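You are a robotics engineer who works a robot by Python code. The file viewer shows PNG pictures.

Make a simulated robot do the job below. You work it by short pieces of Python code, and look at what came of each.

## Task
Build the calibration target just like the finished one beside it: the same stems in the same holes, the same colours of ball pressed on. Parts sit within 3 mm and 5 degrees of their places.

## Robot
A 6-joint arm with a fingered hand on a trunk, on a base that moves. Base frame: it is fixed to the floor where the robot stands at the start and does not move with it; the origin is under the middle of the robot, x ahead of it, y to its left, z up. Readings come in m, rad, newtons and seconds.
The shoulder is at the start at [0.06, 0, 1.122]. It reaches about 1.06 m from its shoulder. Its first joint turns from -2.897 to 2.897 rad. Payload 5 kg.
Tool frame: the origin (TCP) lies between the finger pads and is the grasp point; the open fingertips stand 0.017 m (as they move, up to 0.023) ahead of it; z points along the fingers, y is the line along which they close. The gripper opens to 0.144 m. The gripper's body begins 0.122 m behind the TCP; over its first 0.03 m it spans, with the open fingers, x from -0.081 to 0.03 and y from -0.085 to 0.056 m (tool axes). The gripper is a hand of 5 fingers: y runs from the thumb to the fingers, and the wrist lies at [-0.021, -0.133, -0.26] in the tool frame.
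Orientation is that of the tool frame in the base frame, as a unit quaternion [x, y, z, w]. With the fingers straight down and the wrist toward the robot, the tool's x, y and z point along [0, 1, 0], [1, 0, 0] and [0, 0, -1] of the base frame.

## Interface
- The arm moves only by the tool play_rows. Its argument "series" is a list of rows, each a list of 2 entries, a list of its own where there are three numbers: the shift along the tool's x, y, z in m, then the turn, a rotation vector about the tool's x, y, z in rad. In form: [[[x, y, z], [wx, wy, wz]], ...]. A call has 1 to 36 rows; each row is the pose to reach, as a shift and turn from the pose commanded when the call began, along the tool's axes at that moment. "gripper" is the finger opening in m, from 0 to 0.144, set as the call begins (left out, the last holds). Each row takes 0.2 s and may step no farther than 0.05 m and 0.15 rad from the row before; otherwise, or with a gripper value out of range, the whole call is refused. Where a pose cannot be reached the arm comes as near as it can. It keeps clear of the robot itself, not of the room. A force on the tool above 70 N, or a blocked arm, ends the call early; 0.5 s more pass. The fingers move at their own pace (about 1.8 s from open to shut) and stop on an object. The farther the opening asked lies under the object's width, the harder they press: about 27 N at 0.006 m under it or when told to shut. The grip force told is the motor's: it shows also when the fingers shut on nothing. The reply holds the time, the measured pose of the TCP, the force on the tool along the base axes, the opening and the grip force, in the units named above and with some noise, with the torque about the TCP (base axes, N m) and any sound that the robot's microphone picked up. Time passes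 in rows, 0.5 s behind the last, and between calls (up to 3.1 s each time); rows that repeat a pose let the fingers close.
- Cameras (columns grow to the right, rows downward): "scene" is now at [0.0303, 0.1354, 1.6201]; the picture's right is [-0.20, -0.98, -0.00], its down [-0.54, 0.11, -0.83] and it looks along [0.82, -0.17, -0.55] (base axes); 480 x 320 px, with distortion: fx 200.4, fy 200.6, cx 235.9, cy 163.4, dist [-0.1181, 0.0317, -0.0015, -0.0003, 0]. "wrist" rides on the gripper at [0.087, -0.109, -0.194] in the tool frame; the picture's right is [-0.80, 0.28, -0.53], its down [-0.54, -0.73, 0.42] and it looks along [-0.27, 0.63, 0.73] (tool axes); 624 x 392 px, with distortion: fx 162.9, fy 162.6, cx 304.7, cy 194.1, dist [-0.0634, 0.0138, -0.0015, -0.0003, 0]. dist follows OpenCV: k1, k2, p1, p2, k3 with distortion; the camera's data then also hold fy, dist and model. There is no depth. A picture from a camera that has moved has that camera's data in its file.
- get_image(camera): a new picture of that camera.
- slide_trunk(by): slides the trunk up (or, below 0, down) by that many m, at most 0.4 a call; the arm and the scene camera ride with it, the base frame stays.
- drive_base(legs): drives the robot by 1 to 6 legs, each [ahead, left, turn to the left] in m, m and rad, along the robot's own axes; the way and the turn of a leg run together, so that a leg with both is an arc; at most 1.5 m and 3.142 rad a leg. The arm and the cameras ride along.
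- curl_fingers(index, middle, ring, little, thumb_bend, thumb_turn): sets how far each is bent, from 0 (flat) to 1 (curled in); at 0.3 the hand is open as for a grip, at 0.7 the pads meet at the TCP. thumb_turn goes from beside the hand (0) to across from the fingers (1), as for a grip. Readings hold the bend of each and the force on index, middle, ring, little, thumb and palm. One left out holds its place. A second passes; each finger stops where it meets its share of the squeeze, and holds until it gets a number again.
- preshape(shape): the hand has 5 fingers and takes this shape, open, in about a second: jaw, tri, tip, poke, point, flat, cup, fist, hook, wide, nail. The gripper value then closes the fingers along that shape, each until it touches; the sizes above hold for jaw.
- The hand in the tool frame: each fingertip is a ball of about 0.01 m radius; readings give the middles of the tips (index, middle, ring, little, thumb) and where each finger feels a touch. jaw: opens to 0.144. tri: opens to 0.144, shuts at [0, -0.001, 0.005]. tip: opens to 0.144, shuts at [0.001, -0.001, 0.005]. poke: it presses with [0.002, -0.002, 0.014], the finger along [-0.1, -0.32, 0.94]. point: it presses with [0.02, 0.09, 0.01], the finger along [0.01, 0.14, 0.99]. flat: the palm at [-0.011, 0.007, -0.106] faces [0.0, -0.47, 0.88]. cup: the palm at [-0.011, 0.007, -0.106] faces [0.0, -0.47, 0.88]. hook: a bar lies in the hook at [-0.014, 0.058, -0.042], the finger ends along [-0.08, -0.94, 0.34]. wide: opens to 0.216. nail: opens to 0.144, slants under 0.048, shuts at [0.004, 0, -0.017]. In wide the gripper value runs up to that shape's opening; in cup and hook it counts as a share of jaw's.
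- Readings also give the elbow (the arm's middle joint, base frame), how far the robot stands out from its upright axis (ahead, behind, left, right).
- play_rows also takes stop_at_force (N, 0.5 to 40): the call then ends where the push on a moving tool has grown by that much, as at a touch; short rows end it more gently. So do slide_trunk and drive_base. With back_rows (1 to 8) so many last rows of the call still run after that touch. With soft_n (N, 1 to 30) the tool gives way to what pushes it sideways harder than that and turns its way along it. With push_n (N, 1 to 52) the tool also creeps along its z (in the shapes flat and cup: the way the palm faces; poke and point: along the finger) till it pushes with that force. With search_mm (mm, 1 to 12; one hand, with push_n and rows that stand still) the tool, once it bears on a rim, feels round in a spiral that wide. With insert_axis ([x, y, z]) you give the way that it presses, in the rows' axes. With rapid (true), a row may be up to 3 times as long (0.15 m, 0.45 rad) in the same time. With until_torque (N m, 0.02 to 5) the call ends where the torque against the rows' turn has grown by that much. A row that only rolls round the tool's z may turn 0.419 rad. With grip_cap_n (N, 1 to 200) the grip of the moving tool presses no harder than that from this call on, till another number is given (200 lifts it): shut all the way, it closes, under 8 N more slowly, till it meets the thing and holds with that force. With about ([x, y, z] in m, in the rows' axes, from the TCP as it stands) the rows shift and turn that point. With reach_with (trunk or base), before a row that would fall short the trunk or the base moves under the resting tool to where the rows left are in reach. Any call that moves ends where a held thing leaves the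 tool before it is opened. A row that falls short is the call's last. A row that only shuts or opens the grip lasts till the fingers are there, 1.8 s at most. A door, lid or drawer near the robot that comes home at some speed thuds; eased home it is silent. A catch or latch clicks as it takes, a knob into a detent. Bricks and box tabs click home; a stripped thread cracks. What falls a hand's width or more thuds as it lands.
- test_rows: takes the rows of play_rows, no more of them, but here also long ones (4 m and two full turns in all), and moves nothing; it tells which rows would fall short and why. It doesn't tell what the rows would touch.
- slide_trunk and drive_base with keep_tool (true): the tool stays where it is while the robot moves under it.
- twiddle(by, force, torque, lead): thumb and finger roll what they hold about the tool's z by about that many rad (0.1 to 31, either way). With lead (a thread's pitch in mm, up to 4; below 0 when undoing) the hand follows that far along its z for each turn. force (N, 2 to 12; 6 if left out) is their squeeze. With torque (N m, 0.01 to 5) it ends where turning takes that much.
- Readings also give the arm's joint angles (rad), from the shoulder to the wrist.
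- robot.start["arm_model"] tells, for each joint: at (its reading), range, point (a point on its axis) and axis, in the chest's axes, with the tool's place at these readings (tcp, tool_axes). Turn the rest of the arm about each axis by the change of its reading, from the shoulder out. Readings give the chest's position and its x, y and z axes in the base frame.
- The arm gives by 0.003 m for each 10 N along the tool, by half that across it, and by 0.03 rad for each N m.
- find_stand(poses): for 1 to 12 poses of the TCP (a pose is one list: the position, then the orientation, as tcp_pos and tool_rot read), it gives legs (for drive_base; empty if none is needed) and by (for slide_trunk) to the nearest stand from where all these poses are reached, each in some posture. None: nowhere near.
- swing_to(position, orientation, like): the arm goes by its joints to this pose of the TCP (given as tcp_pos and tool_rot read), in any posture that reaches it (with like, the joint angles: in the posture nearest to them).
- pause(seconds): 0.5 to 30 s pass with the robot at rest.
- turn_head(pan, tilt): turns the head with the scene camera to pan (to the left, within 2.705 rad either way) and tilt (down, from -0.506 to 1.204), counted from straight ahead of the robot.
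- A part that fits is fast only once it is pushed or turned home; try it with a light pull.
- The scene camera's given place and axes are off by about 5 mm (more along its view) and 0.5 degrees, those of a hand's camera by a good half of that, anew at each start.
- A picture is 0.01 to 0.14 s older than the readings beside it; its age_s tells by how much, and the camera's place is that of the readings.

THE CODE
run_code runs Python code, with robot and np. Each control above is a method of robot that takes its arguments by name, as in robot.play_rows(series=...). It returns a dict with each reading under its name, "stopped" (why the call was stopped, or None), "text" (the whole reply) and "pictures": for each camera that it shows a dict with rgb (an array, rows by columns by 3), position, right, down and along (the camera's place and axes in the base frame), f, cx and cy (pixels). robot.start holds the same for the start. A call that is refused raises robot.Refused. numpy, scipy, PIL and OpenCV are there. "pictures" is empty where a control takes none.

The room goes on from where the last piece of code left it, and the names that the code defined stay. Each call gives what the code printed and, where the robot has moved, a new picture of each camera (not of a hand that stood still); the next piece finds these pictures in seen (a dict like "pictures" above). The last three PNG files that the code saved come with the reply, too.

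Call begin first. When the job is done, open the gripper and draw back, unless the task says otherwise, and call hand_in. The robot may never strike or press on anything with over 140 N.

Request:
begin()

```text
The code runs in /workdir/runs/start0.
t: 0.0
tcp_pos: [0.3777, -0.5099, 1.0868]
tool_rot: [0.707, 0.707, 0.0, -0.001]
contact_force: [0.6, -0.4, -0.3]
ft_torque: [-0.02, 0.0, 0.0]
finger_gap: 0.1439
gripper_force: 0.1
shape: jaw
bend: [0.3, 0.3, 0.3, 0.3, 0.3, 0.97]
finger forces: [0.0, 0.0, 0.1, 0.1, 0.0, 0.0]
fingertips: [[0.0089, 0.081, 0.0042], [-0.0168, 0.0823, 0.0058], [-0.0392, 0.0838, -0.001], [-0.0603, 0.0801, -0.0258], [0.0001, -0.0826, 0.0033]]
joint angles: [1.236, 0.354, 0.0, 1.536, 0.316, 1.316, -1.873]
elbow: [0.1122, -0.1509, 1.4402]
trunk travel left (down, up): [-0.531, 0.059]
robot x, y, heading: [0.0007, 0.0006, 0.001]
stands out: [0.486, 0.319, 0.319, 0.599]
chest position: [0.0002, -0.0015, 1.1213]
chest axes: [[1.0, 0.0, -0.0003], [0.0, 1.0, 0.0011], [0.0003, -0.0011, 1.0]]
head pan, tilt: [-0.204, 0.586]
at 0 s; pictures: scene, wrist
```

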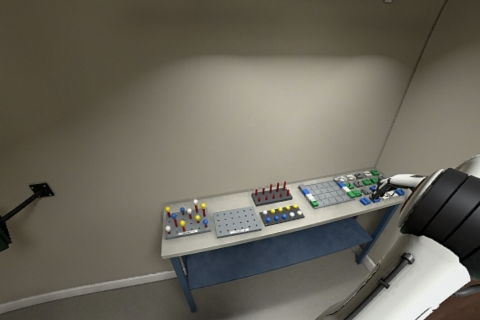

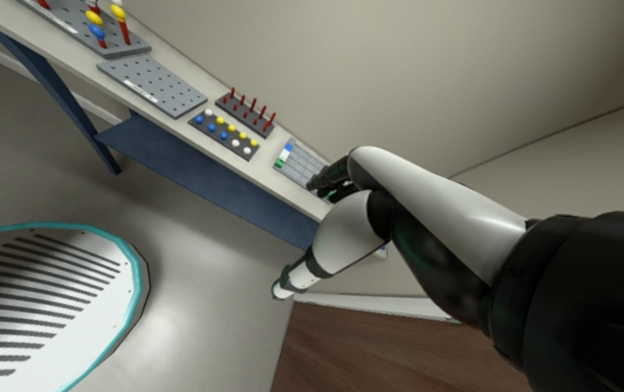

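```python
import numpy as np, cv2
from PIL import Image
s=robot.start
for k,v in s.items():
    if k not in('pictures','text'): print(k,':',v)
for c,p in s['pictures'].items():
    print(c,{k:v for k,v in p.items() if k!='rgb'})
im=s['pictures']['scene']['rgb']
Image.fromarray(im[150:270,140:420]).resize((1400,600),Image.BICUBIC).save('a.png')
im=s['pictures']['wrist']['rgb']
Image.fromarray(im[0:200,0:340]).resize((1360,800),Image.BICUBIC).save('b.png')
```

```text
stopped : None
t : 0.0
tcp_pos : [0.3777, -0.5099, 1.0868]
tool_rot : [0.707, 0.707, 0.0, -0.001]
contact_force : [0.6, -0.4, -0.3]
ft_torque : [-0.02, 0.0, 0.0]
finger_gap : 0.1439
gripper_force : 0.1
shape : jaw
bend : [0.3, 0.3, 0.3, 0.3, 0.3, 0.97]
finger forces : [0.0, 0.0, 0.1, 0.1, 0.0, 0.0]
fingertips : [[0.0089, 0.081, 0.0042], [-0.0168, 0.0823, 0.0058], [-0.0392, 0.0838, -0.001], [-0.0603, 0.0801, -0.0258], [0.0001, -0.0826, 0.0033]]
joint angles : [1.236, 0.354, 0.0, 1.536, 0.316, 1.316, -1.873]
elbow : [0.1122, -0.1509, 1.4402]
trunk travel left (down, up) : [-0.531, 0.059]
robot x, y, heading : [0.0007, 0.0006, 0.001]
stands out : [0.486, 0.319, 0.319, 0.599]
chest position : [0.0002, -0.0015, 1.1213]
chest axes : [[1.0, 0.0, -0.0003], [0.0, 1.0, 0.0011], [0.0003, -0.0011, 1.0]]
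head pan, tilt : [-0.204, 0.586]
arm_model : {'at': [1.23604, 0.35483, 0.0, 1.53589, 0.31538, 1.31598, -1.87256], 'range': [[-2.86234, 2.86234], [-1.46608, 2.05949], [0.0, 0.0], [0.03491, 2.56563], [-2.86234, 2.86234], [-2.86234, 2.86234], [-3.00197, 3.00197]], 'point': [[0.0597, 0.001, -0.1714], [0.0597, 0.0012, 0.0003], [0.0718, -0.0335, 0.0998], [0.1121, -0.1492, 0.3185], [0.1571, -0.2785, 0.3145], [0.2441, -0.5287, 0.2271], [0.2862, -0.5288, 0.1712]], 'axis': [[0.0003, -0.0011, -1.0], [0.9445, 0.3286, -0.0001], [0.0, 0.0, 0.0], [0.9445, 0.3286, -0.0001], [0.312, -0.8969, -0.3134], [0.9613, -0.2576, 0.0982], [0.6016, -0.0012, -0.7988]], 'slides': [False, False, False, False, False, False, False], 'tcp': [0.3774, -0.5078, -0.0331], 'tool_axes': [[0.0004, 1.0, -0.0012], [1.0, -0.0004, -0.0002], [-0.0002, -0.0012, -1.0]]}
scene {'position': array([0.0303, 0.1354, 1.6201]), 'right': array([-0.2036, -0.9791, -0.001 ]), 'down': array([-0.5418,  0.1135, -0.8328]), 'along': array([ 0.8155, -0.169 , -0.5535]), 'f': 200.4, 'cx': 235.9, 'cy': 163.4, 'fy': 200.6, 'dist': array([-0.1181,  0.0317, -0.0015, -0.0003,  0.    ]), 'model': 'radial', 'age_s': 0.039}
wrist {'position': array([ 0.2694, -0.4229,  1.2819]), 'right': array([ 0.2832, -0.7978,  0.5324]), 'down': array([-0.7258, -0.5411, -0.4248]), 'along': array([ 0.6269, -0.266 , -0.7322]), 'f': 162.9, 'cx': 304.7, 'cy': 194.1, 'fy': 162.6, 'dist': array([-0.0634,  0.0138, -0.0015, -0.0003,  0.    ]), 'model': 'radial', 'age_s': 0.054}
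at 0 s; pictures: a.png, b.png
```

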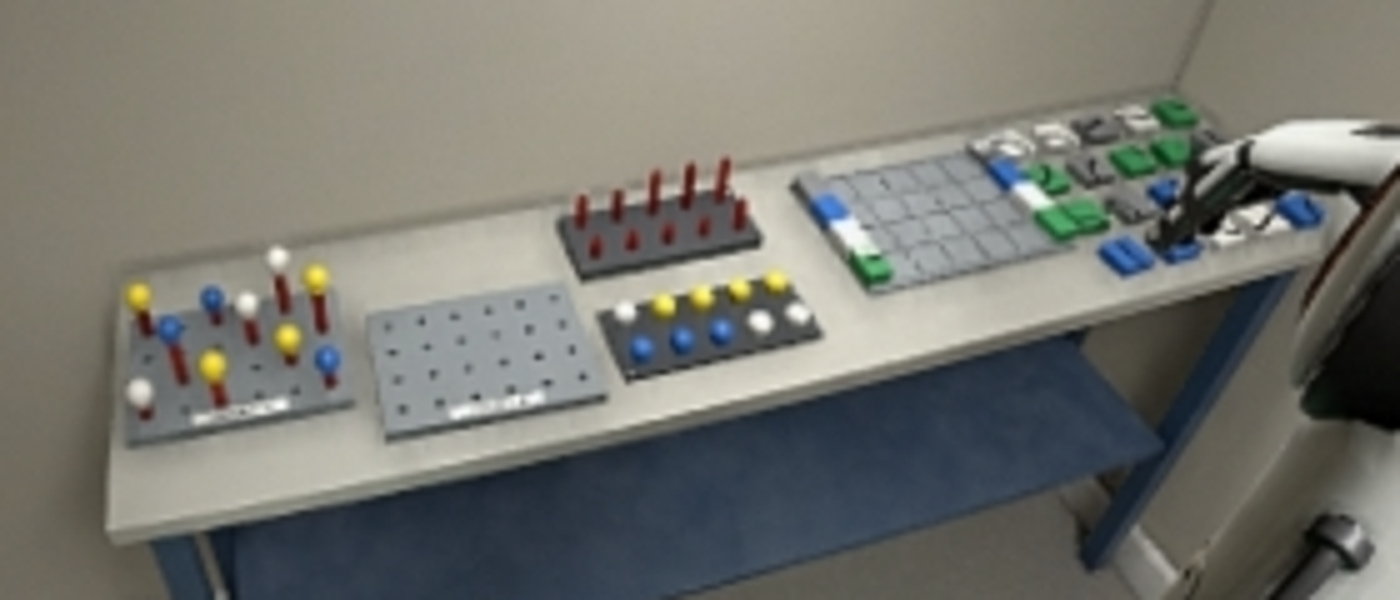

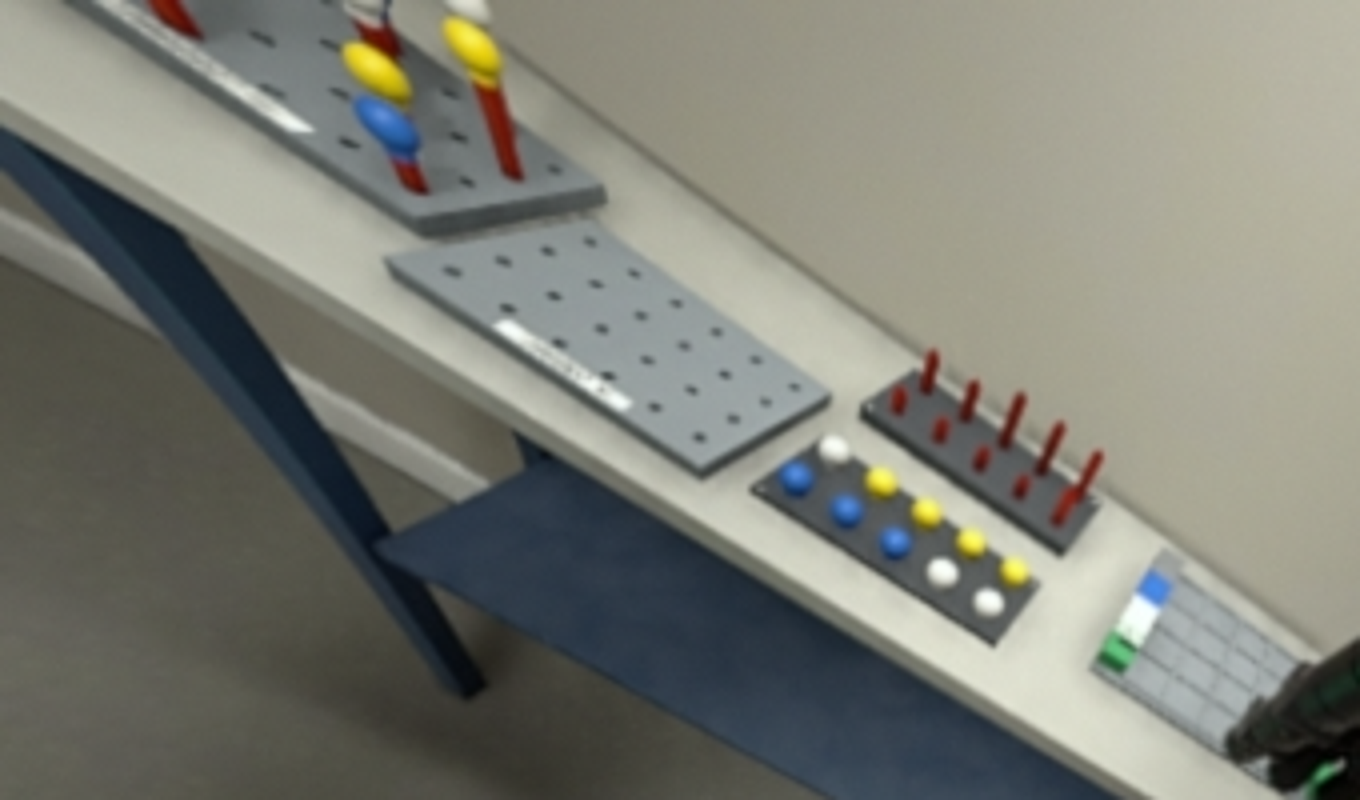

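```python
from scipy.spatial.transform import Rotation as Rot
from scipy.optimize import least_squares
from PIL import ImageDraw
np.set_printoptions(precision=4,suppress=True,linewidth=160)
def Kof(p): return np.array([[p['f'],0,p['cx']],[0,p.get('fy',p['f']),p['cy']],[0,0,1.]])
def Rof(p):
    R=np.array([p['right'],p['down'],p['along']],float)
    U,_,V=np.linalg.svd(R); return U@V
def ray(p,uv):
    uv=np.array(uv,float).reshape(-1,1,2)
    n=cv2.undistortPointsIter(uv,Kof(p),np.array(p['dist'],float),None,None,(cv2.TERM_CRITERIA_COUNT|cv2.TERM_CRITERIA_EPS,100,1e-10)).reshape(-1,2)
    d=np.c_[n,np.ones(len(n))]@Rof(p)
    return d/np.linalg.norm(d,axis=1,keepdims=True)
def proj(p,X):
    X=np.array(X,float).reshape(-1,3)
    c=(X-p['position'])@Rof(p).T
    x=c[:,0]/c[:,2];y=c[:,1]/c[:,2]
    k1,k2,p1,p2,k3=p['dist'];r2=x*x+y*y
    f=1+k1*r2+k2*r2*r2+k3*r2**3
    xd=x*f+2*p1*x*y+p2*(r2+2*x*x); yd=y*f+p1*(r2+2*y*y)+2*p2*x*y
    return np.c_[p['f']*xd+p['cx'],p.get('fy',p['f'])*yd+p['cy']]
def onz(p,uv,z):
    d=ray(p,uv);o=np.array(p['position'])
    return o+d*((z-o[2])/d[:,2])[:,None]
def tri(obs):
    A=np.zeros((3,3));b=np.zeros(3)
    for p,uv in obs:
        d=ray(p,uv)[0];M=np.eye(3)-np.outer(d,d);A+=M;b+=M@p['position']
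    X=np.linalg.solve(A,b)
    return X,[float(np.linalg.norm(proj(p,X)[0]-uv)) for p,uv in obs]
S0=s['pictures']['scene'];W0=s['pictures']['wrist']
fs=lambda u,v:(140+(u+.5)/5-.5,150+(v+.5)/5-.5)
fw=lambda u,v:((u+.5)/4-.5,(v+.5)/4-.5)
for n,a,b in [('hole fl',(402,409),(453,271)),('hole fr',(583,377),(699,437)),('hole br',(553,297),(795,387)),('hole bl',(388,327),(590,241)),('blue1',(642,350),(797,478)),('white last',(798,313),(989,602)),('stemtop',(726,160),(1097,455)),('ref blue',(328,359),(388,122)),('ref yel',(317,278),(472,45))]:
    print(n,tri([(S0,fs(*a)),(W0,fw(*b))]))
print(onz(S0,[fs(108,530),fs(1330,235),fs(120,275),fs(1180,95)],0.77))
```

```text
hole fl (array([0.6401, 0.0872, 0.8311]), [0.6706369581953999, 1.1118224367597684])
hole fr (array([ 0.6392, -0.0918,  0.8335]), [0.5466504630512186, 0.8601940194884907])
hole br (array([ 0.7474, -0.0905,  0.8337]), [0.31328832275825386, 0.4755985224831916])
hole bl (array([0.7444, 0.0865, 0.8333]), [0.7168926271518992, 1.1284090031085354])
blue1 (array([ 0.6575, -0.1588,  0.8366]), [0.6487006521816178, 1.0051515410015393])
white last (array([ 0.6609, -0.3315,  0.8429]), [0.29531598281051535, 0.4475420670293205])
stemtop (array([ 0.8524, -0.3235,  0.8964]), [0.003587043331891829, 0.00540540864892301])
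ref blue (array([0.6837, 0.1504, 0.8689]), [0.8322152774061269, 1.4560978568746075])
ref yel (array([0.7523, 0.1515, 0.9097]), [0.7425519241403893, 1.3122748505337405])
[[ 0.5962  0.3728  0.77  ]
 [ 0.6684 -1.1302  0.77  ]
 [ 0.9372  0.3869  0.77  ]
 [ 0.9863 -1.1719  0.77  ]]
at 0 s; pictures: none, as the robot has not moved
```

```python
import pickle,os,json
LOG=[]; ST={'r':s}
def upd(r):
    ST['r']=r; return r
def pose(r=None):
    r=r or ST['r']
    return np.array(r['tcp_pos'],float),Rot.from_quat(r['tool_rot']).as_matrix()
def brief(r=None,extra=()):
    r=r or ST['r']
    print({k:r.get(k) for k in ('t','stopped','tcp_pos','tool_rot','contact_force','ft_torque','finger_gap','gripper_force','finger forces')+tuple(extra)})
def save(im,name,box=None,k=1):
    if box is not None:
        x0,y0,x1,y1=[int(v) for v in box]; x0=max(x0,0);y0=max(y0,0); im=im[y0:y1,x0:x1]
    Image.fromarray(np.ascontiguousarray(im)).resize((int(im.shape[1]*k),int(im.shape[0]*k)),Image.BICUBIC).save(name)
r=upd(robot.preshape(shape='tip')); print(r['text'])
r=upd(robot.play_rows(series=[[[0,0,0],[0,0,0]]]*2,gripper=0.03)); print(r['text']); print(r.keys(), r['pictures'].keys())
```

```text
t: 0.9
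tcp_pos: [0.3774, -0.5087, 1.0867]
tool_rot: [0.708, 0.706, -0.001, -0.001]
contact_force: [0.1, -0.2, 0.8]
ft_torque: [0.0, -0.02, -0.02]
finger_gap: 0.1397
gripper_force: 0.1
shape: tip
bend: [0.32, 0.9, 0.94, 0.92, 0.31, 0.97]
finger forces: [0.1, 0.0, 0.0, 0.1, 0.1, 0.0]
fingertips: [[0.0014, 0.0763, 0.0061], [-0.013, -0.0056, -0.06], [-0.0367, -0.0096, -0.0765], [-0.0519, -0.0134, -0.0789], [0.0001, -0.0826, 0.0033]]
joint angles: [1.237, 0.354, 0.0, 1.536, 0.316, 1.316, -1.873]
elbow: [0.1111, -0.1502, 1.4427]
trunk travel left (down, up): [-0.531, 0.059]
robot x, y, heading: [0.0007, 0.0006, 0.001]
stands out: [0.467, 0.319, 0.319, 0.599]
chest position: [0.0001, -0.0015, 1.1213]
chest axes: [[1.0, 0.0, -0.0002], [0.0, 1.0, 0.0011], [0.0002, -0.0011, 1.0]]
head pan, tilt: [-0.204, 0.586]
t: 4.3
tcp_pos: [0.3775, -0.509, 1.087]
tool_rot: [0.707, 0.707, -0.001, -0.002]
contact_force: [-0.6, 0.3, -0.6]
mean force: [0.0, 0.04, -0.18]
ft_torque: [-0.01, -0.06, -0.01]
finger_gap: 0.03
gripper_force: 0.1
shape: tip
bend: [0.62, 0.93, 0.95, 0.96, 0.62, 1.0]
finger forces: [0.0, 0.0, 0.0, 0.0, 0.0, 0.0]
fingertips: [[0.0002, 0.0244, 0.0066], [-0.0123, -0.0046, -0.0671], [-0.0349, -0.0108, -0.0778], [-0.0516, -0.011, -0.0872], [-0.0006, -0.0264, 0.0039]]
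joint angles: [1.236, 0.351, 0.0, 1.539, 0.314, 1.318, -1.871]
elbow: [0.1111, -0.1502, 1.4427]
joints allow a turn about the tool's z of: [0.873, -0.873]
trunk travel left (down, up): [-0.531, 0.059]
robot x, y, heading: [0.0007, 0.0006, 0.001]
stands out: [0.439, 0.319, 0.319, 0.598]
chest position: [0.0002, -0.0015, 1.1213]
chest axes: [[1.0, 0.0, -0.0003], [0.0, 1.0, 0.0011], [0.0003, -0.0011, 1.0]]
head pan, tilt: [-0.204, 0.586]
dict_keys(['stopped', 'text', 't', 'tcp_pos', 'tool_rot', 'contact_force', 'mean force', 'ft_torque', 'finger_gap', 'gripper_force', 'shape', 'bend', 'finger forces', 'fingertips', 'joint angles', 'elbow', "joints allow a turn about the tool's z of", 'trunk travel left (down, up)', 'robot x, y, heading', 'stands out', 'chest position', 'chest axes', 'head pan, tilt', 'pictures']) dict_keys([])
at 4 s; pictures: scene, wrist
```

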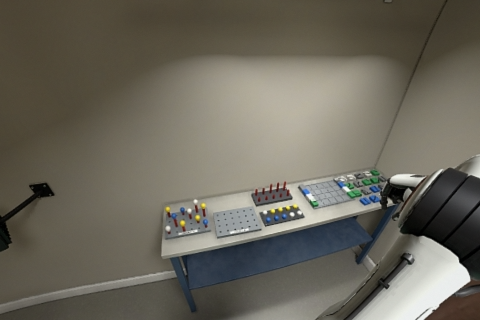

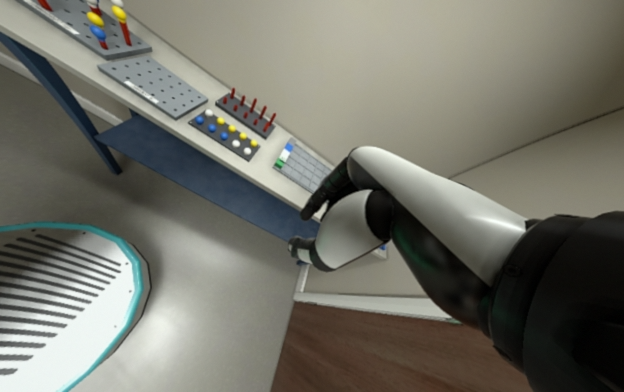

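```python
R0=np.array([[0,1,0],[1,0,0],[0,0,-1.]])
def Rz(a): return Rot.from_euler('z',a,degrees=True).as_matrix()
def Rx(a): return Rot.from_euler('x',a,degrees=True).as_matrix()
def Ry(a): return Rot.from_euler('y',a,degrees=True).as_matrix()
def Ryaw(a): return Rz(a)@R0
def q(R): return Rot.from_matrix(R).as_quat().tolist()
for yaw in (-90,-45,0,45,90):
    P=[[0.64,0.09,0.85],[0.75,0.09,0.85],[0.75,0.09,1.0],[0.64,-0.09,0.85],[0.85,-0.33,0.85],[0.85,-0.33,1.0],[0.66,-0.33,0.84],[0.85,-0.15,1.0]]
    r=robot.find_stand(poses=[p+q(Ryaw(yaw)) for p in P]); print(yaw,r['text'])
print(onz(S0,[fs(108,530),fs(1330,235),fs(120,275),fs(1180,95)],0.822))
```

```text
-90 legs: [[0.225, 0.0, 0.0]]
by: 0.0
-45 legs: [[0.15, 0.0, 0.0]]
by: 0.0
0 legs: [[0.15, -0.075, 0.0]]
by: 0.0
45 legs: [[0.15, -0.225, 0.0]]
by: 0.0
90 legs: [[0.3, -0.15, 0.0]]
by: 0.0
[[ 0.5616  0.3583  0.822 ]
 [ 0.6294 -1.0528  0.822 ]
 [ 0.8818  0.3716  0.822 ]
 [ 0.9278 -1.0919  0.822 ]]
at 4 s; pictures: scene, wrist
```

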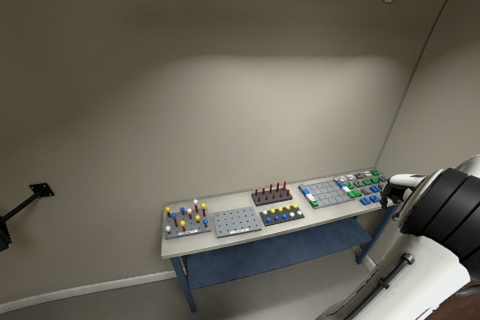

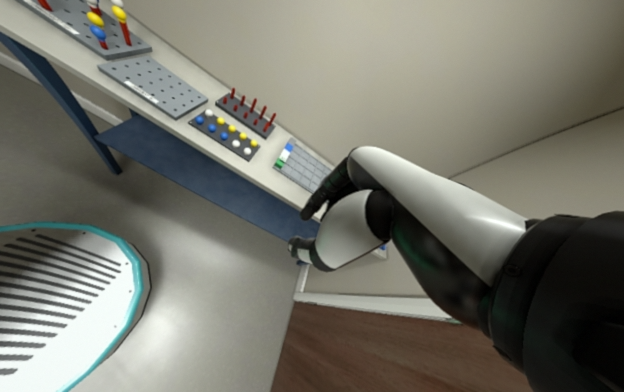

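```python
r=upd(robot.drive_base(legs=[[0.17,-0.08,0]])); print(r['text'])
def rows_to(p0,Rc,p1,R1,step=0.03,astep=0.1,n=None):
    d=Rc.T@(np.array(p1)-p0); w=Rot.from_matrix(Rc.T@R1).as_rotvec()
    if n is None: n=max(1,int(np.ceil(max(np.linalg.norm(d)/step,np.linalg.norm(w)/astep))))
    return [[(d*(i+1)/n).tolist(),(w*(i+1)/n).tolist()] for i in range(n)]
def test(p1,R1):
    p0,Rc=pose(); r=robot.test_rows(series=rows_to(p0,Rc,p1,R1,n=6)); return r['text']
print(test([0.62,0.0,1.05],R0))
```

```text
t: 6.2
tcp_pos: [0.5434, -0.5895, 1.0878]
tool_rot: [0.709, 0.706, -0.001, -0.001]
contact_force: [0.4, 0.0, 0.6]
ft_torque: [0.02, -0.01, -0.01]
finger_gap: 0.0301
gripper_force: 0.0
shape: tip
bend: [0.62, 0.93, 0.95, 0.96, 0.62, 1.0]
finger forces: [0.0, 0.0, 0.0, 0.0, 0.0, 0.1]
fingertips: [[0.0002, 0.0244, 0.0066], [-0.0123, -0.0046, -0.0671], [-0.0349, -0.0108, -0.0778], [-0.0516, -0.011, -0.0872], [-0.0006, -0.0264, 0.0039]]
joint angles: [1.236, 0.353, 0.0, 1.538, 0.314, 1.318, -1.871]
elbow: [0.2778, -0.2303, 1.4393]
trunk travel left (down, up): [-0.531, 0.059]
robot x, y, heading: [0.1672, -0.078, -0.008]
stands out: [0.439, 0.319, 0.319, 0.598]
chest position: [0.1671, -0.0806, 1.1212]
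chest axes: [[1.0, -0.0038, -0.0003], [0.0038, 1.0, 0.0012], [0.0003, -0.0012, 1.0]]
head pan, tilt: [-0.204, 0.586]
would fall short: row 4, 5, 6 (row 4: the arm would meet the robot's body; short by 0.029 m and 0.0 rad; another posture of the arm reaches the last pose; with reach_with the robot looks for a place from which the rows are in reach)
fingertips at the last pose, as now bent (base frame): [[0.644, 0.0, 1.044], [0.615, -0.012, 1.117], [0.61, -0.035, 1.128], [0.609, -0.052, 1.137], [0.594, 0.0, 1.046]]
at 6 s; pictures: scene, wrist
```

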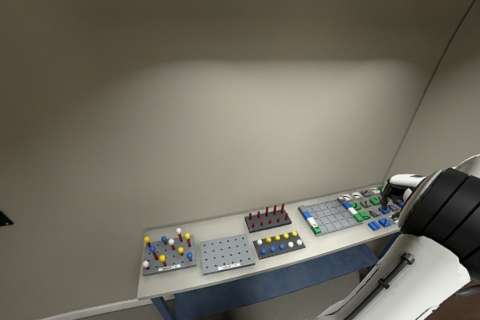

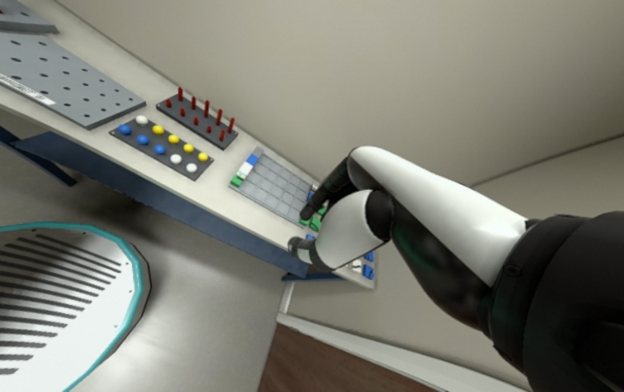

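```python
def testpath(PR):
    p0,Rc=pose()
    rows=[[ (Rc.T@(np.array(p)-p0)).tolist(), Rot.from_matrix(Rc.T@R).as_rotvec().tolist()] for p,R in PR]
    return robot.test_rows(series=rows)['text'].split('\nfingertips')[0]
for yaw in (-60,-45,-20,0,20,45,70):
    R=Ryaw(yaw)
    P=[[0.72,-0.33,1.0],[0.85,-0.33,0.97],[0.85,-0.33,0.85],[0.85,-0.15,0.86],[0.66,-0.33,0.84],[0.66,-0.15,0.84],[0.66,-0.15,0.97],[0.64,-0.09,0.85],[0.64,-0.09,0.97],[0.64,0.09,0.97],[0.64,0.09,0.85],[0.75,0.09,0.85],[0.75,0.09,0.97]]
    print(yaw,testpath([(p,R) for p in P]))
```

```text
-60 every row is in reach
-45 every row is in reach
-20 would fall short: row 5, 6, 8, 9 (row 5: joint 4 at its end (1 is at the shoulder); short by 0.133 m and 0.0 rad; another posture of the arm reaches the last pose; with reach_with the robot looks for a place from which the rows are in reach)
0 would fall short: row 8, 9 (row 8: joint 3 at its end (1 is at the shoulder); short by 0.065 m and 0.0 rad; another posture of the arm reaches the last pose; with reach_with the robot looks for a place from which the rows are in reach)
20 every row is in reach
45 every row is in reach
70 every row is in reach
at 6 s; pictures: scene, wrist
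```

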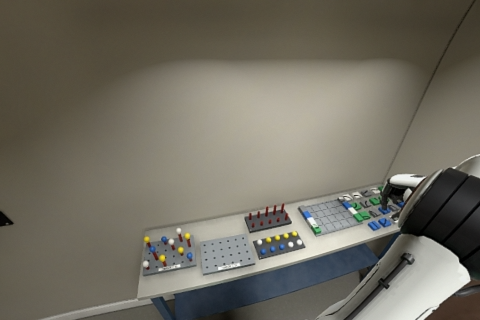

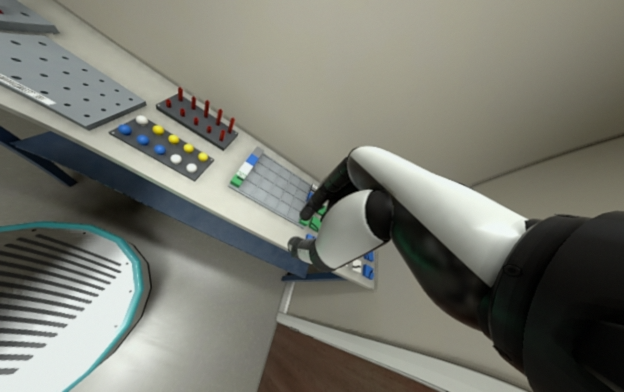

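```python
AM=s['arm_model']; JI=[0,1,3,4,5,6]
def fk_chest(qv):
    R=np.eye(3);t=np.zeros(3);pts=[]
    for j in JI:
        a=np.array(AM['axis'][j]);a/=np.linalg.norm(a);c=np.array(AM['point'][j])
        pts.append(R@c+t)
        Rj=Rot.from_rotvec(a*(qv[j]-AM['at'][j])).as_matrix()
        t=R@(c-Rj@c)+t; R=R@Rj
    return R@np.array(AM['tcp'])+t, R@np.array(AM['tool_axes']).T, pts
def chest(r=None):
    r=r or ST['r']; return np.array(r['chest position']),np.array(r['chest axes']).T
def ik(p,R,q0=None,cp=None):
    c,Rc=chest()
    if cp is not None: c=np.array(cp)
    q0=np.array(ST['r']['joint angles'] if q0 is None else q0,float)
    def f(x):
        qq=q0.copy();qq[JI]=x
        a,B,_=fk_chest(qq)
        return np.r_[(Rc@a+c-p)*3,Rot.from_matrix(Rc@B@R.T).as_rotvec()]
    o=least_squares(f,q0[JI]);qq=q0.copy();qq[JI]=o.x
    return qq,np.linalg.norm(o.fun)
a,B,pts=fk_chest(ST['r']['joint angles']);c,Rc=chest();print(Rc@a+c,ST['r']['tcp_pos'])
for dz in (0,-0.1):
  for yaw in (0,20,45,70,90):
    print('dz',dz,'yaw',yaw)
    qq=None
    for p in [[0.72,-0.33,1.0],[0.85,-0.33,0.97],[0.85,-0.15,0.86],[0.66,-0.33,0.84],[0.66,-0.15,0.84],[0.64,-0.09,0.85],[0.64,-0.09,0.97],[0.64,0.09,0.85],[0.75,0.09,0.97]]:
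        qq,e=ik(np.array(p),Ryaw(yaw),qq,c+[0,0,dz]); print('  ',p,qq[JI].round(2),round(e,3))
```

```text
[ 0.5422 -0.5886  1.0875] [0.5434, -0.5895, 1.0878]
dz 0 yaw 0
   [0.72, -0.33, 1.0] [ 0.64  0.15  2.03  0.6   0.64 -1.4 ] 0.0
   [0.85, -0.33, 0.97] [ 0.5   0.47  1.68  0.5   0.59 -1.15] 0.0
   [0.85, -0.15, 0.86] [ 0.18  0.51  1.94  1.08  0.14 -1.3 ] 0.0
   [0.66, -0.33, 0.84] [ 0.73  0.38  2.24  1.42  0.48 -2.29] 0.0
   [0.66, -0.15, 0.84] [ 0.29  0.21  2.52  2.35  0.31 -2.76] 0.0
   [0.64, -0.09, 0.85] [ 0.11  0.11  2.61  2.77  0.27 -3.01] 0.0
   [0.64, -0.09, 0.97] [ 0.11 -0.25  2.55  3.53 -0.24 -3.49] 0.0
   [0.64, 0.09, 0.85] [-0.49  0.18  2.51  4.19  0.36 -3.95] 0.0
   [0.75, 0.09, 0.97] [-0.37  0.12  2.16  5.46  0.38 -5.38] 0.0
dz 0 yaw 20
   [0.72, -0.33, 1.0] [ 0.7   0.25  1.9   0.56  0.94 -1.82] 0.0
   [0.85, -0.33, 0.97] [ 0.56  0.56  1.53  0.52  0.9  -1.62] 0.0
   [0.85, -0.15, 0.86] [ 0.26  0.56  1.85  1.01  0.45 -1.72] 0.0
   [0.66, -0.33, 0.84] [ 0.78  0.45  2.11  0.99  0.73 -2.34] 0.0
   [0.66, -0.15, 0.84] [ 0.4   0.26  2.43  1.56  0.5  -2.47] 0.0
   [0.64, -0.09, 0.85] [ 0.25  0.16  2.54  1.77  0.42 -2.51] 0.0
   [0.64, -0.09, 0.97] [ 0.25 -0.18  2.49  0.79  0.51 -1.5 ] 0.0
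   [0.64, 0.09, 0.85] [-0.34  0.17  2.52  0.03 -0.23  0.08] 0.0
   [0.75, 0.09, 0.97] [-0.25  0.12  2.16  0.2   0.26 -0.4 ] 0.0
dz 0 yaw 45
   [0.72, -0.33, 1.0] [ 0.71  0.4   1.7   0.36  1.32 -2.23] 0.0
   [0.85, -0.33, 0.97] [ 0.58  0.72  1.28  0.34  1.32 -2.05] 0.0
   [0.85, -0.15, 0.86] [ 0.32  0.67  1.67  0.72  0.85 -2.03] 0.0
   [0.66, -0.33, 0.84] [ 0.79  0.56  1.92  0.6   1.04 -2.51] 0.0
   [0.66, -0.15, 0.84] [ 0.47  0.36  2.27  0.99  0.77 -2.48] 0.0
   [0.64, -0.09, 0.85] [ 0.34  0.26  2.4   1.12  0.7  -2.47] 0.0
   [0.64, -0.09, 0.97] [ 0.34 -0.04  2.35  0.68  0.88 -2.02] 0.0
   [0.64, 0.09, 0.85] [-0.18  0.23  2.44  1.68  0.42 -2.41] 0.0
   [0.75, 0.09, 0.97] [-0.14  0.19  2.07  0.72  0.58 -1.49] 0.0
dz 0 yaw 70
   [0.72, -0.33, 1.0] [ 0.68  0.55  1.47  0.1   1.68 -2.61] 0.0
   [0.85, -0.33, 0.97] [ 0.57  0.92  0.93  0.08  1.78 -2.47] 0.0
   [0.85, -0.15, 0.86] [ 0.32  0.8   1.42  0.42  1.24 -2.33] 0.0
   [0.66, -0.33, 0.84] [ 0.75  0.67  1.72  0.28  1.34 -2.76] 0.0
   [0.66, -0.15, 0.84] [ 0.46  0.47  2.08  0.59  1.05 -2.63] 0.0
   [0.64, -0.09, 0.85] [ 0.35  0.37  2.22  0.7   0.97 -2.6 ] 0.0
   [0.64, -0.09, 0.97] [ 0.35  0.11  2.18  0.45  1.2  -2.38] 0.0
   [0.64, 0.09, 0.85] [-0.1   0.32  2.29  1.07  0.71 -2.4 ] 0.0
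   [0.75, 0.09, 0.97] [-0.08  0.32  1.9   0.59  0.96 -1.96] 0.0
dz 0 yaw 90
   [0.72, -0.33, 1.0] [ 0.64  0.66  1.3  -0.14  1.96 -2.94] 0.0
   [0.85, -0.33, 0.97] [ 0.53  1.14  0.53 -0.25  2.26 -2.88] 0.0
   [0.85, -0.15, 0.86] [ 0.3   0.93  1.2   0.18  1.55 -2.6 ] 0.0
   [0.66, -0.33, 0.84] [ 0.7   0.75  1.58  0.04  1.55 -2.98] 0.0
   [0.66, -0.15, 0.84] [ 0.42  0.55  1.94  0.33  1.25 -2.8 ] 0.0
   [0.64, -0.09, 0.85] [ 0.32  0.45  2.08  0.43  1.17 -2.75] 0.0
   [0.64, -0.09, 0.97] [ 0.32  0.22  2.04  0.25  1.43 -2.64] 0.0
   [0.64, 0.09, 0.85] [-0.09  0.41  2.15  0.73  0.94 -2.52] 0.0
   [0.75, 0.09, 0.97] [-0.07  0.43  1.73  0.4   1.26 -2.26] 0.0
dz -0.1 yaw 0
   [0.72, -0.33, 1.0] [ 0.64  0.04  1.9   0.34  0.86 -1.21] 0.0
   [0.85, -0.33, 0.97] [ 0.5   0.36  1.57  0.27  0.8  -1.01] 0.0
   [0.85, -0.15, 0.86] [ 0.18  0.33  1.91  0.32  0.33 -0.62] 0.0
   [0.66, -0.33, 0.84] [ 0.73  0.14  2.22  0.89  0.57 -1.75] 0.0
   [0.66, -0.15, 0.84] [ 0.29 -0.09  2.49  0.94  0.24 -1.29] 0.0
   [0.64, -0.09, 0.85] [ 0.11 -0.2   2.57  0.43  0.17 -0.6 ] 0.0
   [0.64, -0.09, 0.97] [ 0.11 -0.42  2.41 -0.02  0.6  -0.36] 0.0
   [0.64, 0.09, 0.85] [-0.49 -0.1   2.47 -1.11  0.39  1.29] 0.0
   [0.75, 0.09, 0.97] [-0.37 -0.02  2.05 -0.59  0.63  0.51] 0.0
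dz -0.1 yaw 20
   [0.72, -0.33, 1.0] [ 0.7   0.15  1.77  0.37  1.15 -1.68] 0.0
   [0.85, -0.33, 0.97] [ 0.56  0.47  1.42  0.34  1.09 -1.51] 0.0
   [0.85, -0.15, 0.86] [ 0.26  0.39  1.82  0.63  0.59 -1.38] 0.0
   [0.66, -0.33, 0.84] [ 0.78  0.24  2.09  0.71  0.87 -2.06] 0.0
   [0.66, -0.15, 0.84] [ 0.4  -0.01  2.4   0.94  0.56 -1.82] 0.0
   [0.64, -0.09, 0.85] [ 0.25 -0.14  2.51  0.92  0.47 -1.62] 0.0
   [0.64, -0.09, 0.97] [ 0.25 -0.35  2.35  0.38  0.77 -1.18] 0.0
   [0.64, 0.09, 0.85] [-0.34 -0.11  2.48  0.01  0.14 -0.09] 0.0
   [0.75, 0.09, 0.97] [-0.25 -0.02  2.05 -0.01  0.55 -0.33] 0.0
dz -0.1 yaw 45
   [0.72, -0.33, 1.0] [ 0.71  0.31  1.57  0.23  1.53 -2.15] 0.0
   [0.85, -0.33, 0.97] [ 0.58  0.64  1.15  0.22  1.52 -1.99] 0.0
   [0.85, -0.15, 0.86] [ 0.32  0.51  1.63  0.54  0.99 -1.87] 0.0
   [0.66, -0.33, 0.84] [ 0.79  0.38  1.9   0.44  1.21 -2.38] 0.0
   [0.66, -0.15, 0.84] [ 0.47  0.13  2.25  0.69  0.92 -2.19] 0.0
   [0.64, -0.09, 0.85] [ 0.34  0.    2.36  0.74  0.84 -2.08] 0.0
   [0.64, -0.09, 0.97] [ 0.34 -0.2   2.22  0.43  1.11 -1.82] 0.0
   [0.64, 0.09, 0.85] [-0.18 -0.04  2.41  0.91  0.48 -1.62] 0.0
   [0.75, 0.09, 0.97] [-0.14  0.06  1.95  0.41  0.79 -1.26] 0.0
dz -0.1 yaw 70
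   [0.72, -0.33, 1.0] [ 0.68  0.47  1.33 -0.02  1.92 -2.6 ] 0.0
   [0.85, -0.33, 0.97] [ 0.57  0.88  0.75 -0.05  2.03 -2.46] 0.0
   [0.85, -0.15, 0.86] [ 0.32  0.67  1.39  0.31  1.4  -2.26] 0.0
   [0.66, -0.33, 0.84] [ 0.75  0.51  1.7   0.17  1.53 -2.71] 0.0
   [0.66, -0.15, 0.84] [ 0.46  0.26  2.06  0.42  1.23 -2.5 ] 0.0
   [0.64, -0.09, 0.85] [ 0.35  0.15  2.19  0.49  1.16 -2.41] 0.0
   [0.64, -0.09, 0.97] [ 0.35 -0.03  2.06  0.29  1.44 -2.27] 0.0
   [0.64, 0.09, 0.85] [-0.1   0.09  2.26  0.73  0.85 -2.06] 0.0
   [0.75, 0.09, 0.97] [-0.08  0.2   1.79  0.4   1.16 -1.82] 0.0
dz -0.1 yaw 90
   [0.72, -0.33, 1.0] [ 0.64  0.6   1.15 -0.29  2.24 -3.  ] 0.0
   [0.85, -0.33, 0.97] [ 0.53  1.19  0.21 -0.55  2.71 -3.07] 0.026
   [0.85, -0.15, 0.86] [ 0.3   0.8   1.16  0.09  1.73 -2.57] 0.0
   [0.66, -0.33, 0.84] [ 0.7   0.59  1.56 -0.06  1.75 -2.98] 0.0
   [0.66, -0.15, 0.84] [ 0.42  0.36  1.92  0.2   1.46 -2.74] 0.0
   [0.64, -0.09, 0.85] [ 0.32  0.25  2.05  0.28  1.38 -2.66] 0.0
   [0.64, -0.09, 0.97] [ 0.32  0.09  1.92  0.11  1.68 -2.59] 0.0
   [0.64, 0.09, 0.85] [-0.09  0.2   2.12  0.52  1.12 -2.33] 0.0
   [0.75, 0.09, 0.97] [-0.07  0.32  1.62  0.27  1.46 -2.18] 0.0
at 6 s; pictures: none, as the robot has not moved
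```

```python
VIEWS=[]
def goto(p,R,step=0.035,astep=0.1,grip=None,check=True,hold=0,**kw):
    p0,Rc=pose(); rows=rows_to(p0,Rc,p,R,step,astep)
    rows+= [rows[-1]]*hold
    assert len(rows)<=36,len(rows)
    if check:
        t=robot.test_rows(series=rows)['text']
        if not t.startswith('every row'): raise RuntimeError(t)
    if grip is not None: kw['gripper']=grip
    r=upd(robot.play_rows(series=rows,**kw))
    if r['stopped']: print('STOPPED',r['stopped'])
    return r
def snap(cam='wrist',keep=True,tag=''):
    r=robot.get_image(camera=cam)
    p=dict(r['pictures'][cam]); p['tag']=tag; p['cam']=cam
    if 'tcp_pos' in r: upd(r)
    p['tcp'],p['Rt']=pose()
    if keep: VIEWS.append(p)
    return p
r=upd(robot.slide_trunk(by=-0.08,keep_tool=True)); brief()
r=goto([0.72,-0.30,1.02],Ryaw(45)); brief(extra=['joint angles'])
r=robot.get_image(camera='wrist'); print(r['text']); print(r.keys())
r=upd(robot.turn_head(pan=-0.1,tilt=0.9))
```

```text
{'t': 8.1, 'stopped': None, 'tcp_pos': [0.5436, -0.5896, 1.0883], 'tool_rot': [0.709, 0.705, 0.0, -0.001], 'contact_force': [0.3, -0.5, 0.4], 'ft_torque': [-0.01, 0.03, 0.0], 'finger_gap': 0.0301, 'gripper_force': 0.1, 'finger forces': [0.1, 0.1, 0.0, 0.0, 0.1, 0.1]}
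{'t': 11.1, 'stopped': None, 'tcp_pos': [0.72, -0.3008, 1.0196], 'tool_rot': [0.383, 0.924, 0.0, -0.003], 'contact_force': [-1.1, 0.2, 0.6], 'ft_torque': [0.0, -0.01, -0.03], 'finger_gap': 0.0301, 'gripper_force': 0.1, 'finger forces': [0.0, 0.0, 0.1, 0.1, 0.1, 0.1], 'joint angles': [0.672, 0.258, 0.0, 1.639, 0.251, 1.484, -2.114]}
taken
dict_keys(['stopped', 'text', 'taken', 'pictures'])
at 12 s; pictures: scene, wrist
```

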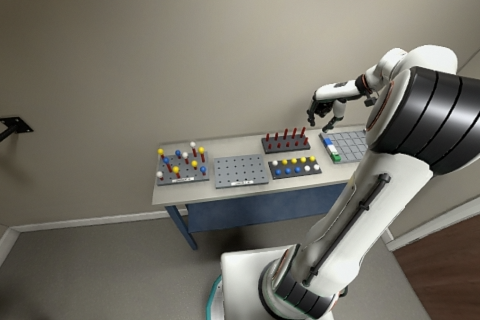

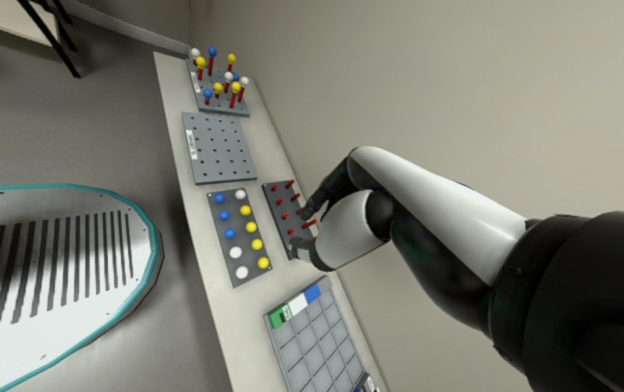

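```python
def look(p,R,tag=''):
    goto(p,R,hold=2); robot.pause(seconds=0.5) if False else None
    v=snap(tag=tag); return v
look([0.78,-0.24,0.99],Ryaw(45),'s1')
look([0.78,-0.10,0.99],Ryaw(45),'s2')
look([0.78,0.02,0.99],Ryaw(45),'s3')
look([0.78,0.12,1.0],Ryaw(60),'s4')
brief(extra=['joint angles'])
save(VIEWS[0]['rgb'],'a.png',(100,0,400,392),3);save(VIEWS[2]['rgb'],'b.png',(100,0,400,392),3);save(VIEWS[3]['rgb'],'c.png',(100,0,400,392),3)
```

```text
{'t': 18.4, 'stopped': None, 'tcp_pos': [0.7748, 0.1179, 0.9977], 'tool_rot': [0.258, 0.966, -0.002, -0.002], 'contact_force': [-0.1, -0.9, 0.9], 'ft_torque': [-0.01, 0.02, -0.03], 'finger_gap': 0.0301, 'gripper_force': 0.1, 'finger forces': [0.0, 0.0, 0.0, 0.1, 0.0, 0.0], 'joint angles': [-0.147, 0.208, 0.0, 1.758, 0.398, 1.012, -1.543]}
at 18 s; pictures: scene, wrist, a.png, b.png, c.png
```

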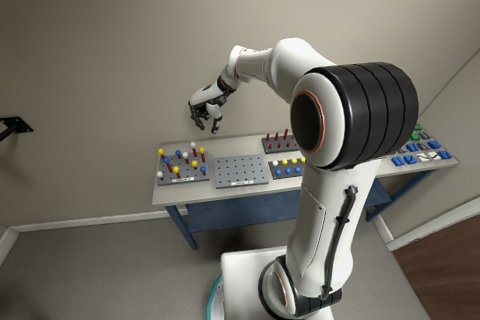

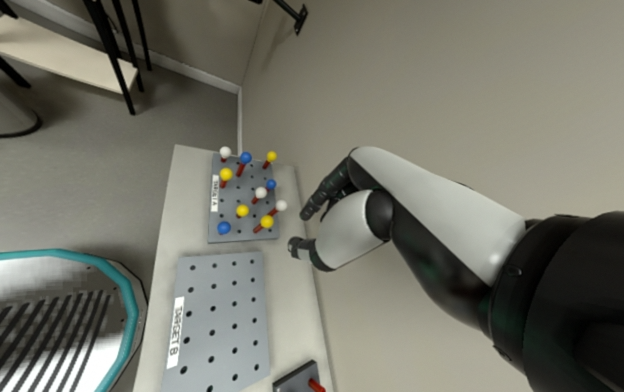

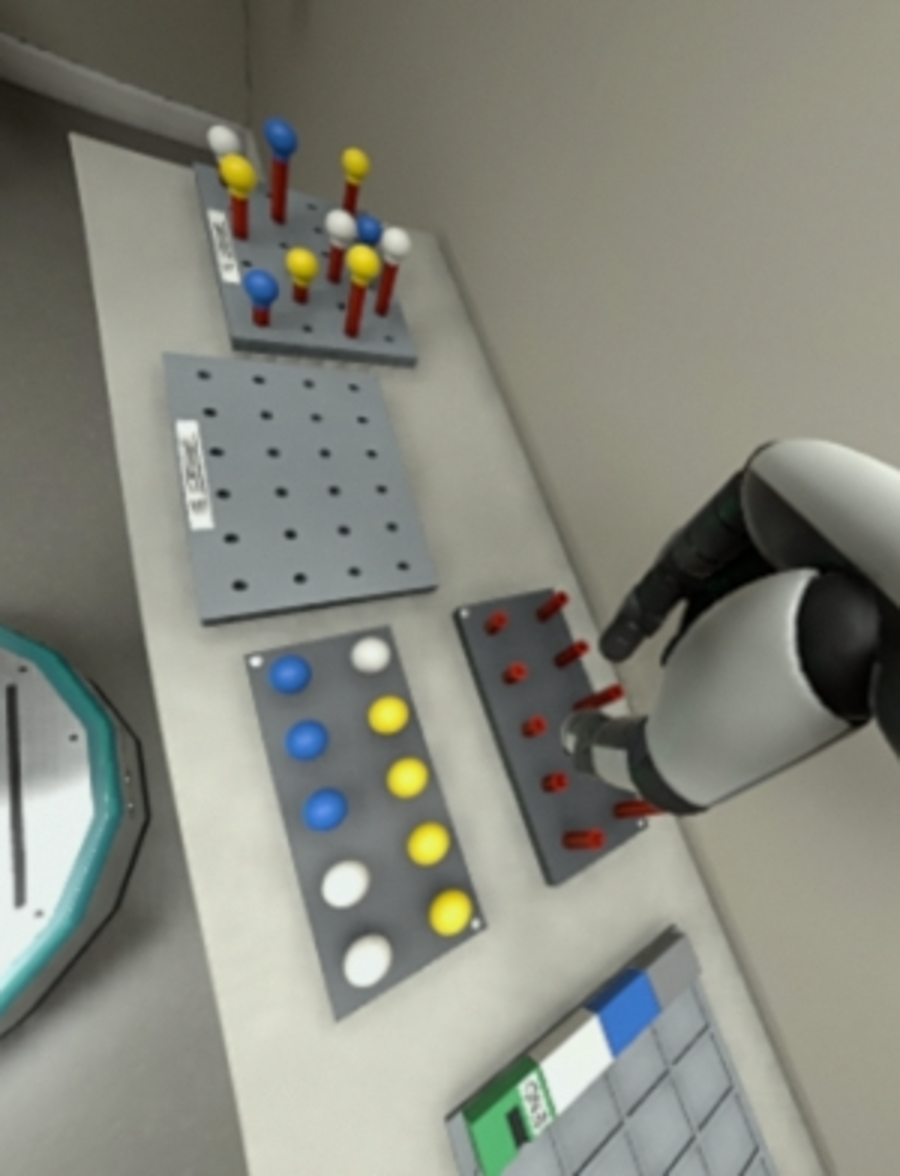

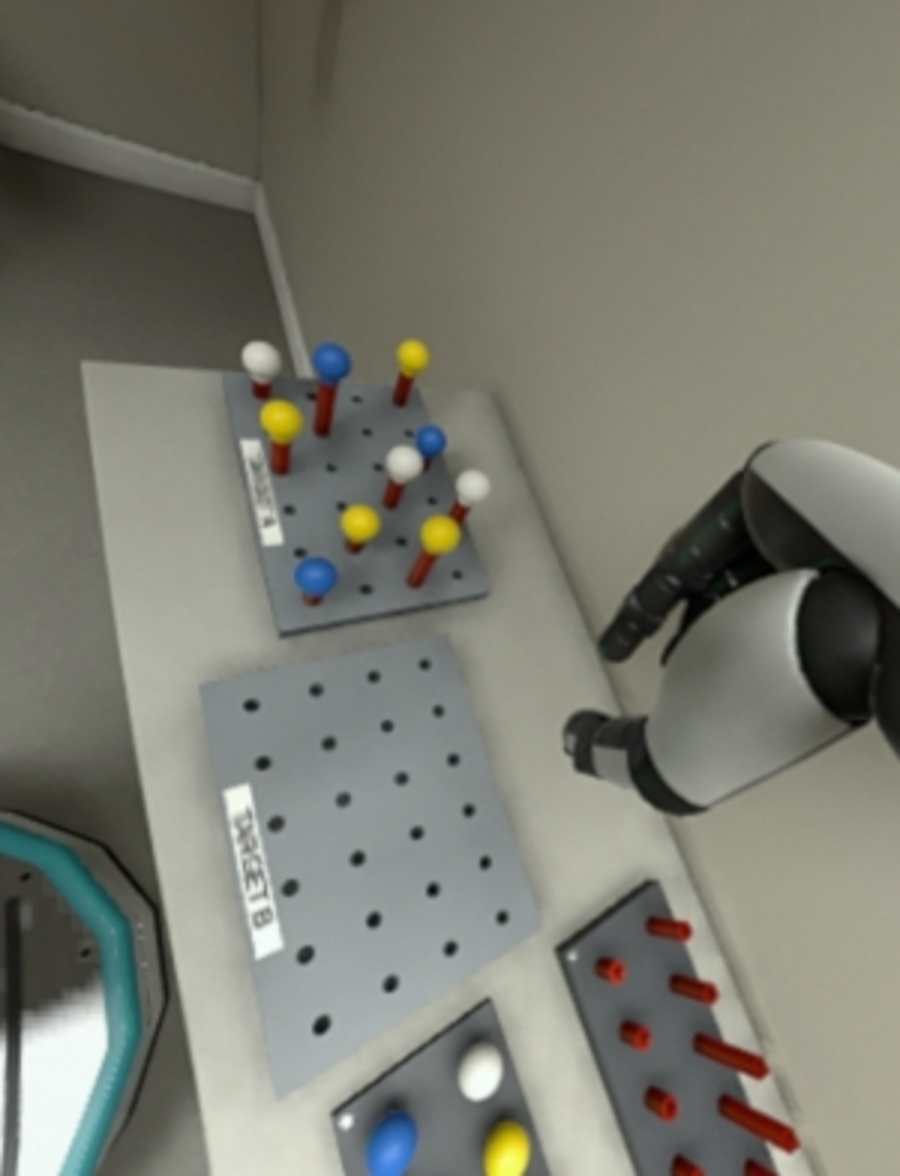

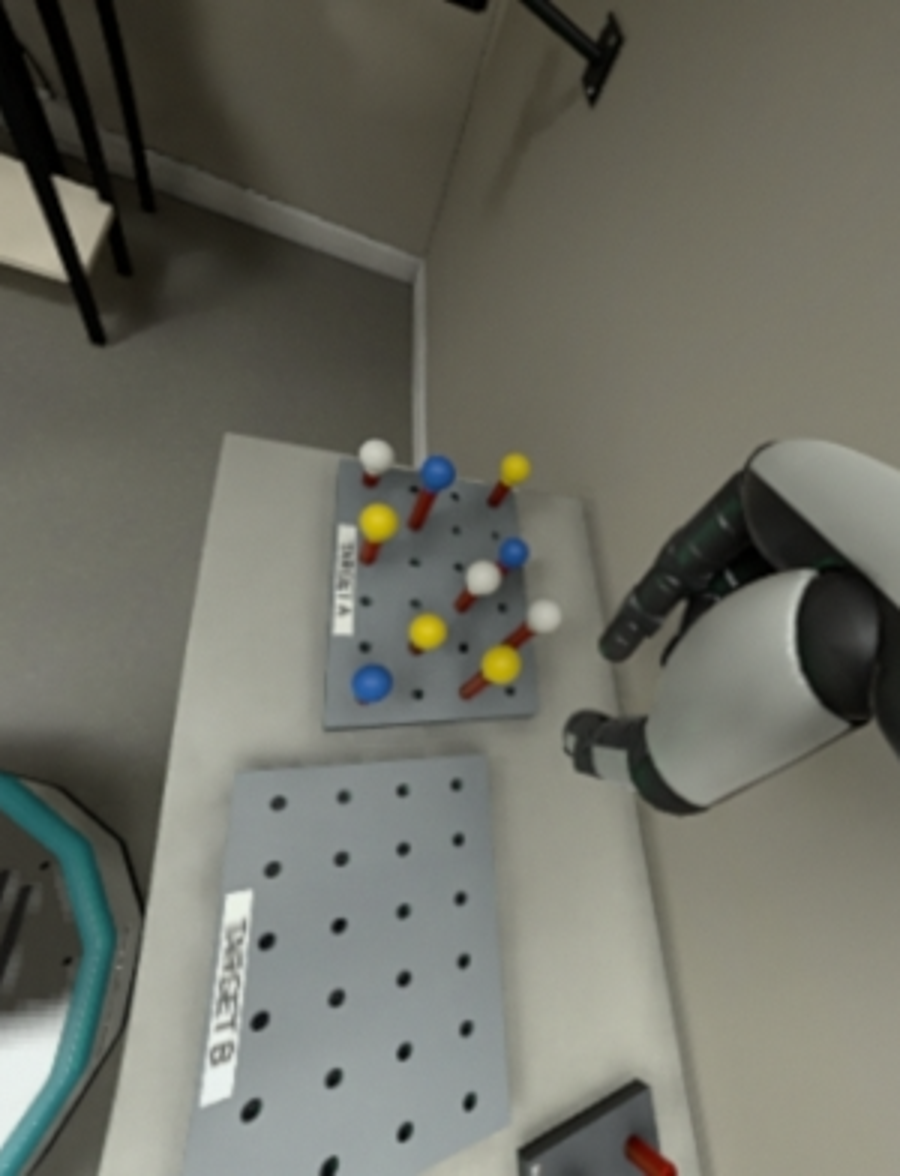

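```python
for v in VIEWS: 
    print(v['tag'],v['tcp'],v['position'],v['Rt'].T@(v['position']-v['tcp']),(Rof(v)@v['Rt']).round(4).tolist(),v['age_s'])
for i in range(6):
    r=upd(robot.pause(seconds=0.5)); p=snap(keep=False); print(r['t'],r['tcp_pos'],r['tool_rot'],r['joint angles'],r['chest position'],p['position'],p['along'])
```

```text
s1 [ 0.7763 -0.2407  0.9915] [ 0.6385 -0.2567  1.1863] [ 0.0857 -0.1086 -0.195 ] [[-0.7969, 0.284, -0.5332], [-0.5424, -0.7252, 0.4242], [-0.2662, 0.6272, 0.7319]] 0.03
s2 [ 0.7828 -0.0977  0.9882] [ 0.6446 -0.1135  1.1829] [ 0.0858 -0.1086 -0.1952] [[-0.7967, 0.2838, -0.5336], [-0.5429, -0.7241, 0.4254], [-0.2657, 0.6286, 0.7309]] 0.052
s3 [0.7814 0.0221 0.9895] [0.6421 0.007  1.1835] [ 0.0878 -0.1086 -0.1944] [[-0.7975, 0.2834, -0.5326], [-0.5411, -0.7264, 0.4237], [-0.2668, 0.6261, 0.7327]] 0.026
s4 [0.7748 0.1179 0.9977] [0.6477 0.0667 1.1921] [ 0.0852 -0.1087 -0.1936] [[-0.794, 0.2869, -0.536], [-0.5454, -0.7256, 0.4196], [-0.2686, 0.6255, 0.7326]] 0.031
18.9 [0.7748, 0.1179, 0.9978] [0.258, 0.966, -0.001, -0.001] [-0.145, 0.208, 0.0, 1.759, 0.403, 1.011, -1.545] [0.1686, -0.0791, 1.0423] [0.6476 0.0663 1.1919] [ 0.5417  0.4074 -0.7352]
19.4 [0.7748, 0.1178, 0.9977] [0.258, 0.966, -0.001, -0.001] [-0.145, 0.208, 0.0, 1.759, 0.403, 1.011, -1.545] [0.1686, -0.0791, 1.0423] [0.6476 0.0663 1.1919] [ 0.5416  0.4073 -0.7353]
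19.9 [0.7748, 0.1178, 0.9977] [0.258, 0.966, -0.001, -0.001] [-0.145, 0.208, 0.0, 1.759, 0.403, 1.011, -1.545] [0.1686, -0.0791, 1.0423] [0.6476 0.0663 1.1919] [ 0.5417  0.4073 -0.7352]
20.4 [0.7748, 0.1178, 0.9977] [0.258, 0.966, -0.001, -0.001] [-0.145, 0.208, 0.0, 1.759, 0.403, 1.011, -1.545] [0.1686, -0.0791, 1.0423] [0.6476 0.0663 1.1919] [ 0.5417  0.4073 -0.7352]
21.0 [0.7748, 0.1178, 0.9977] [0.258, 0.966, -0.001, -0.001] [-0.145, 0.208, 0.0, 1.759, 0.403, 1.011, -1.545] [0.1686, -0.0791, 1.0423] [0.6476 0.0663 1.1919] [ 0.5417  0.4073 -0.7352]
21.5 [0.7748, 0.1178, 0.9977] [0.258, 0.966, -0.001, -0.001] [-0.145, 0.208, 0.0, 1.759, 0.403, 1.011, -1.545] [0.1686, -0.0791, 1.0423] [0.6476 0.0663 1.1919] [ 0.5417  0.4073 -0.7352]
at 21 s; pictures: scene, wrist
```

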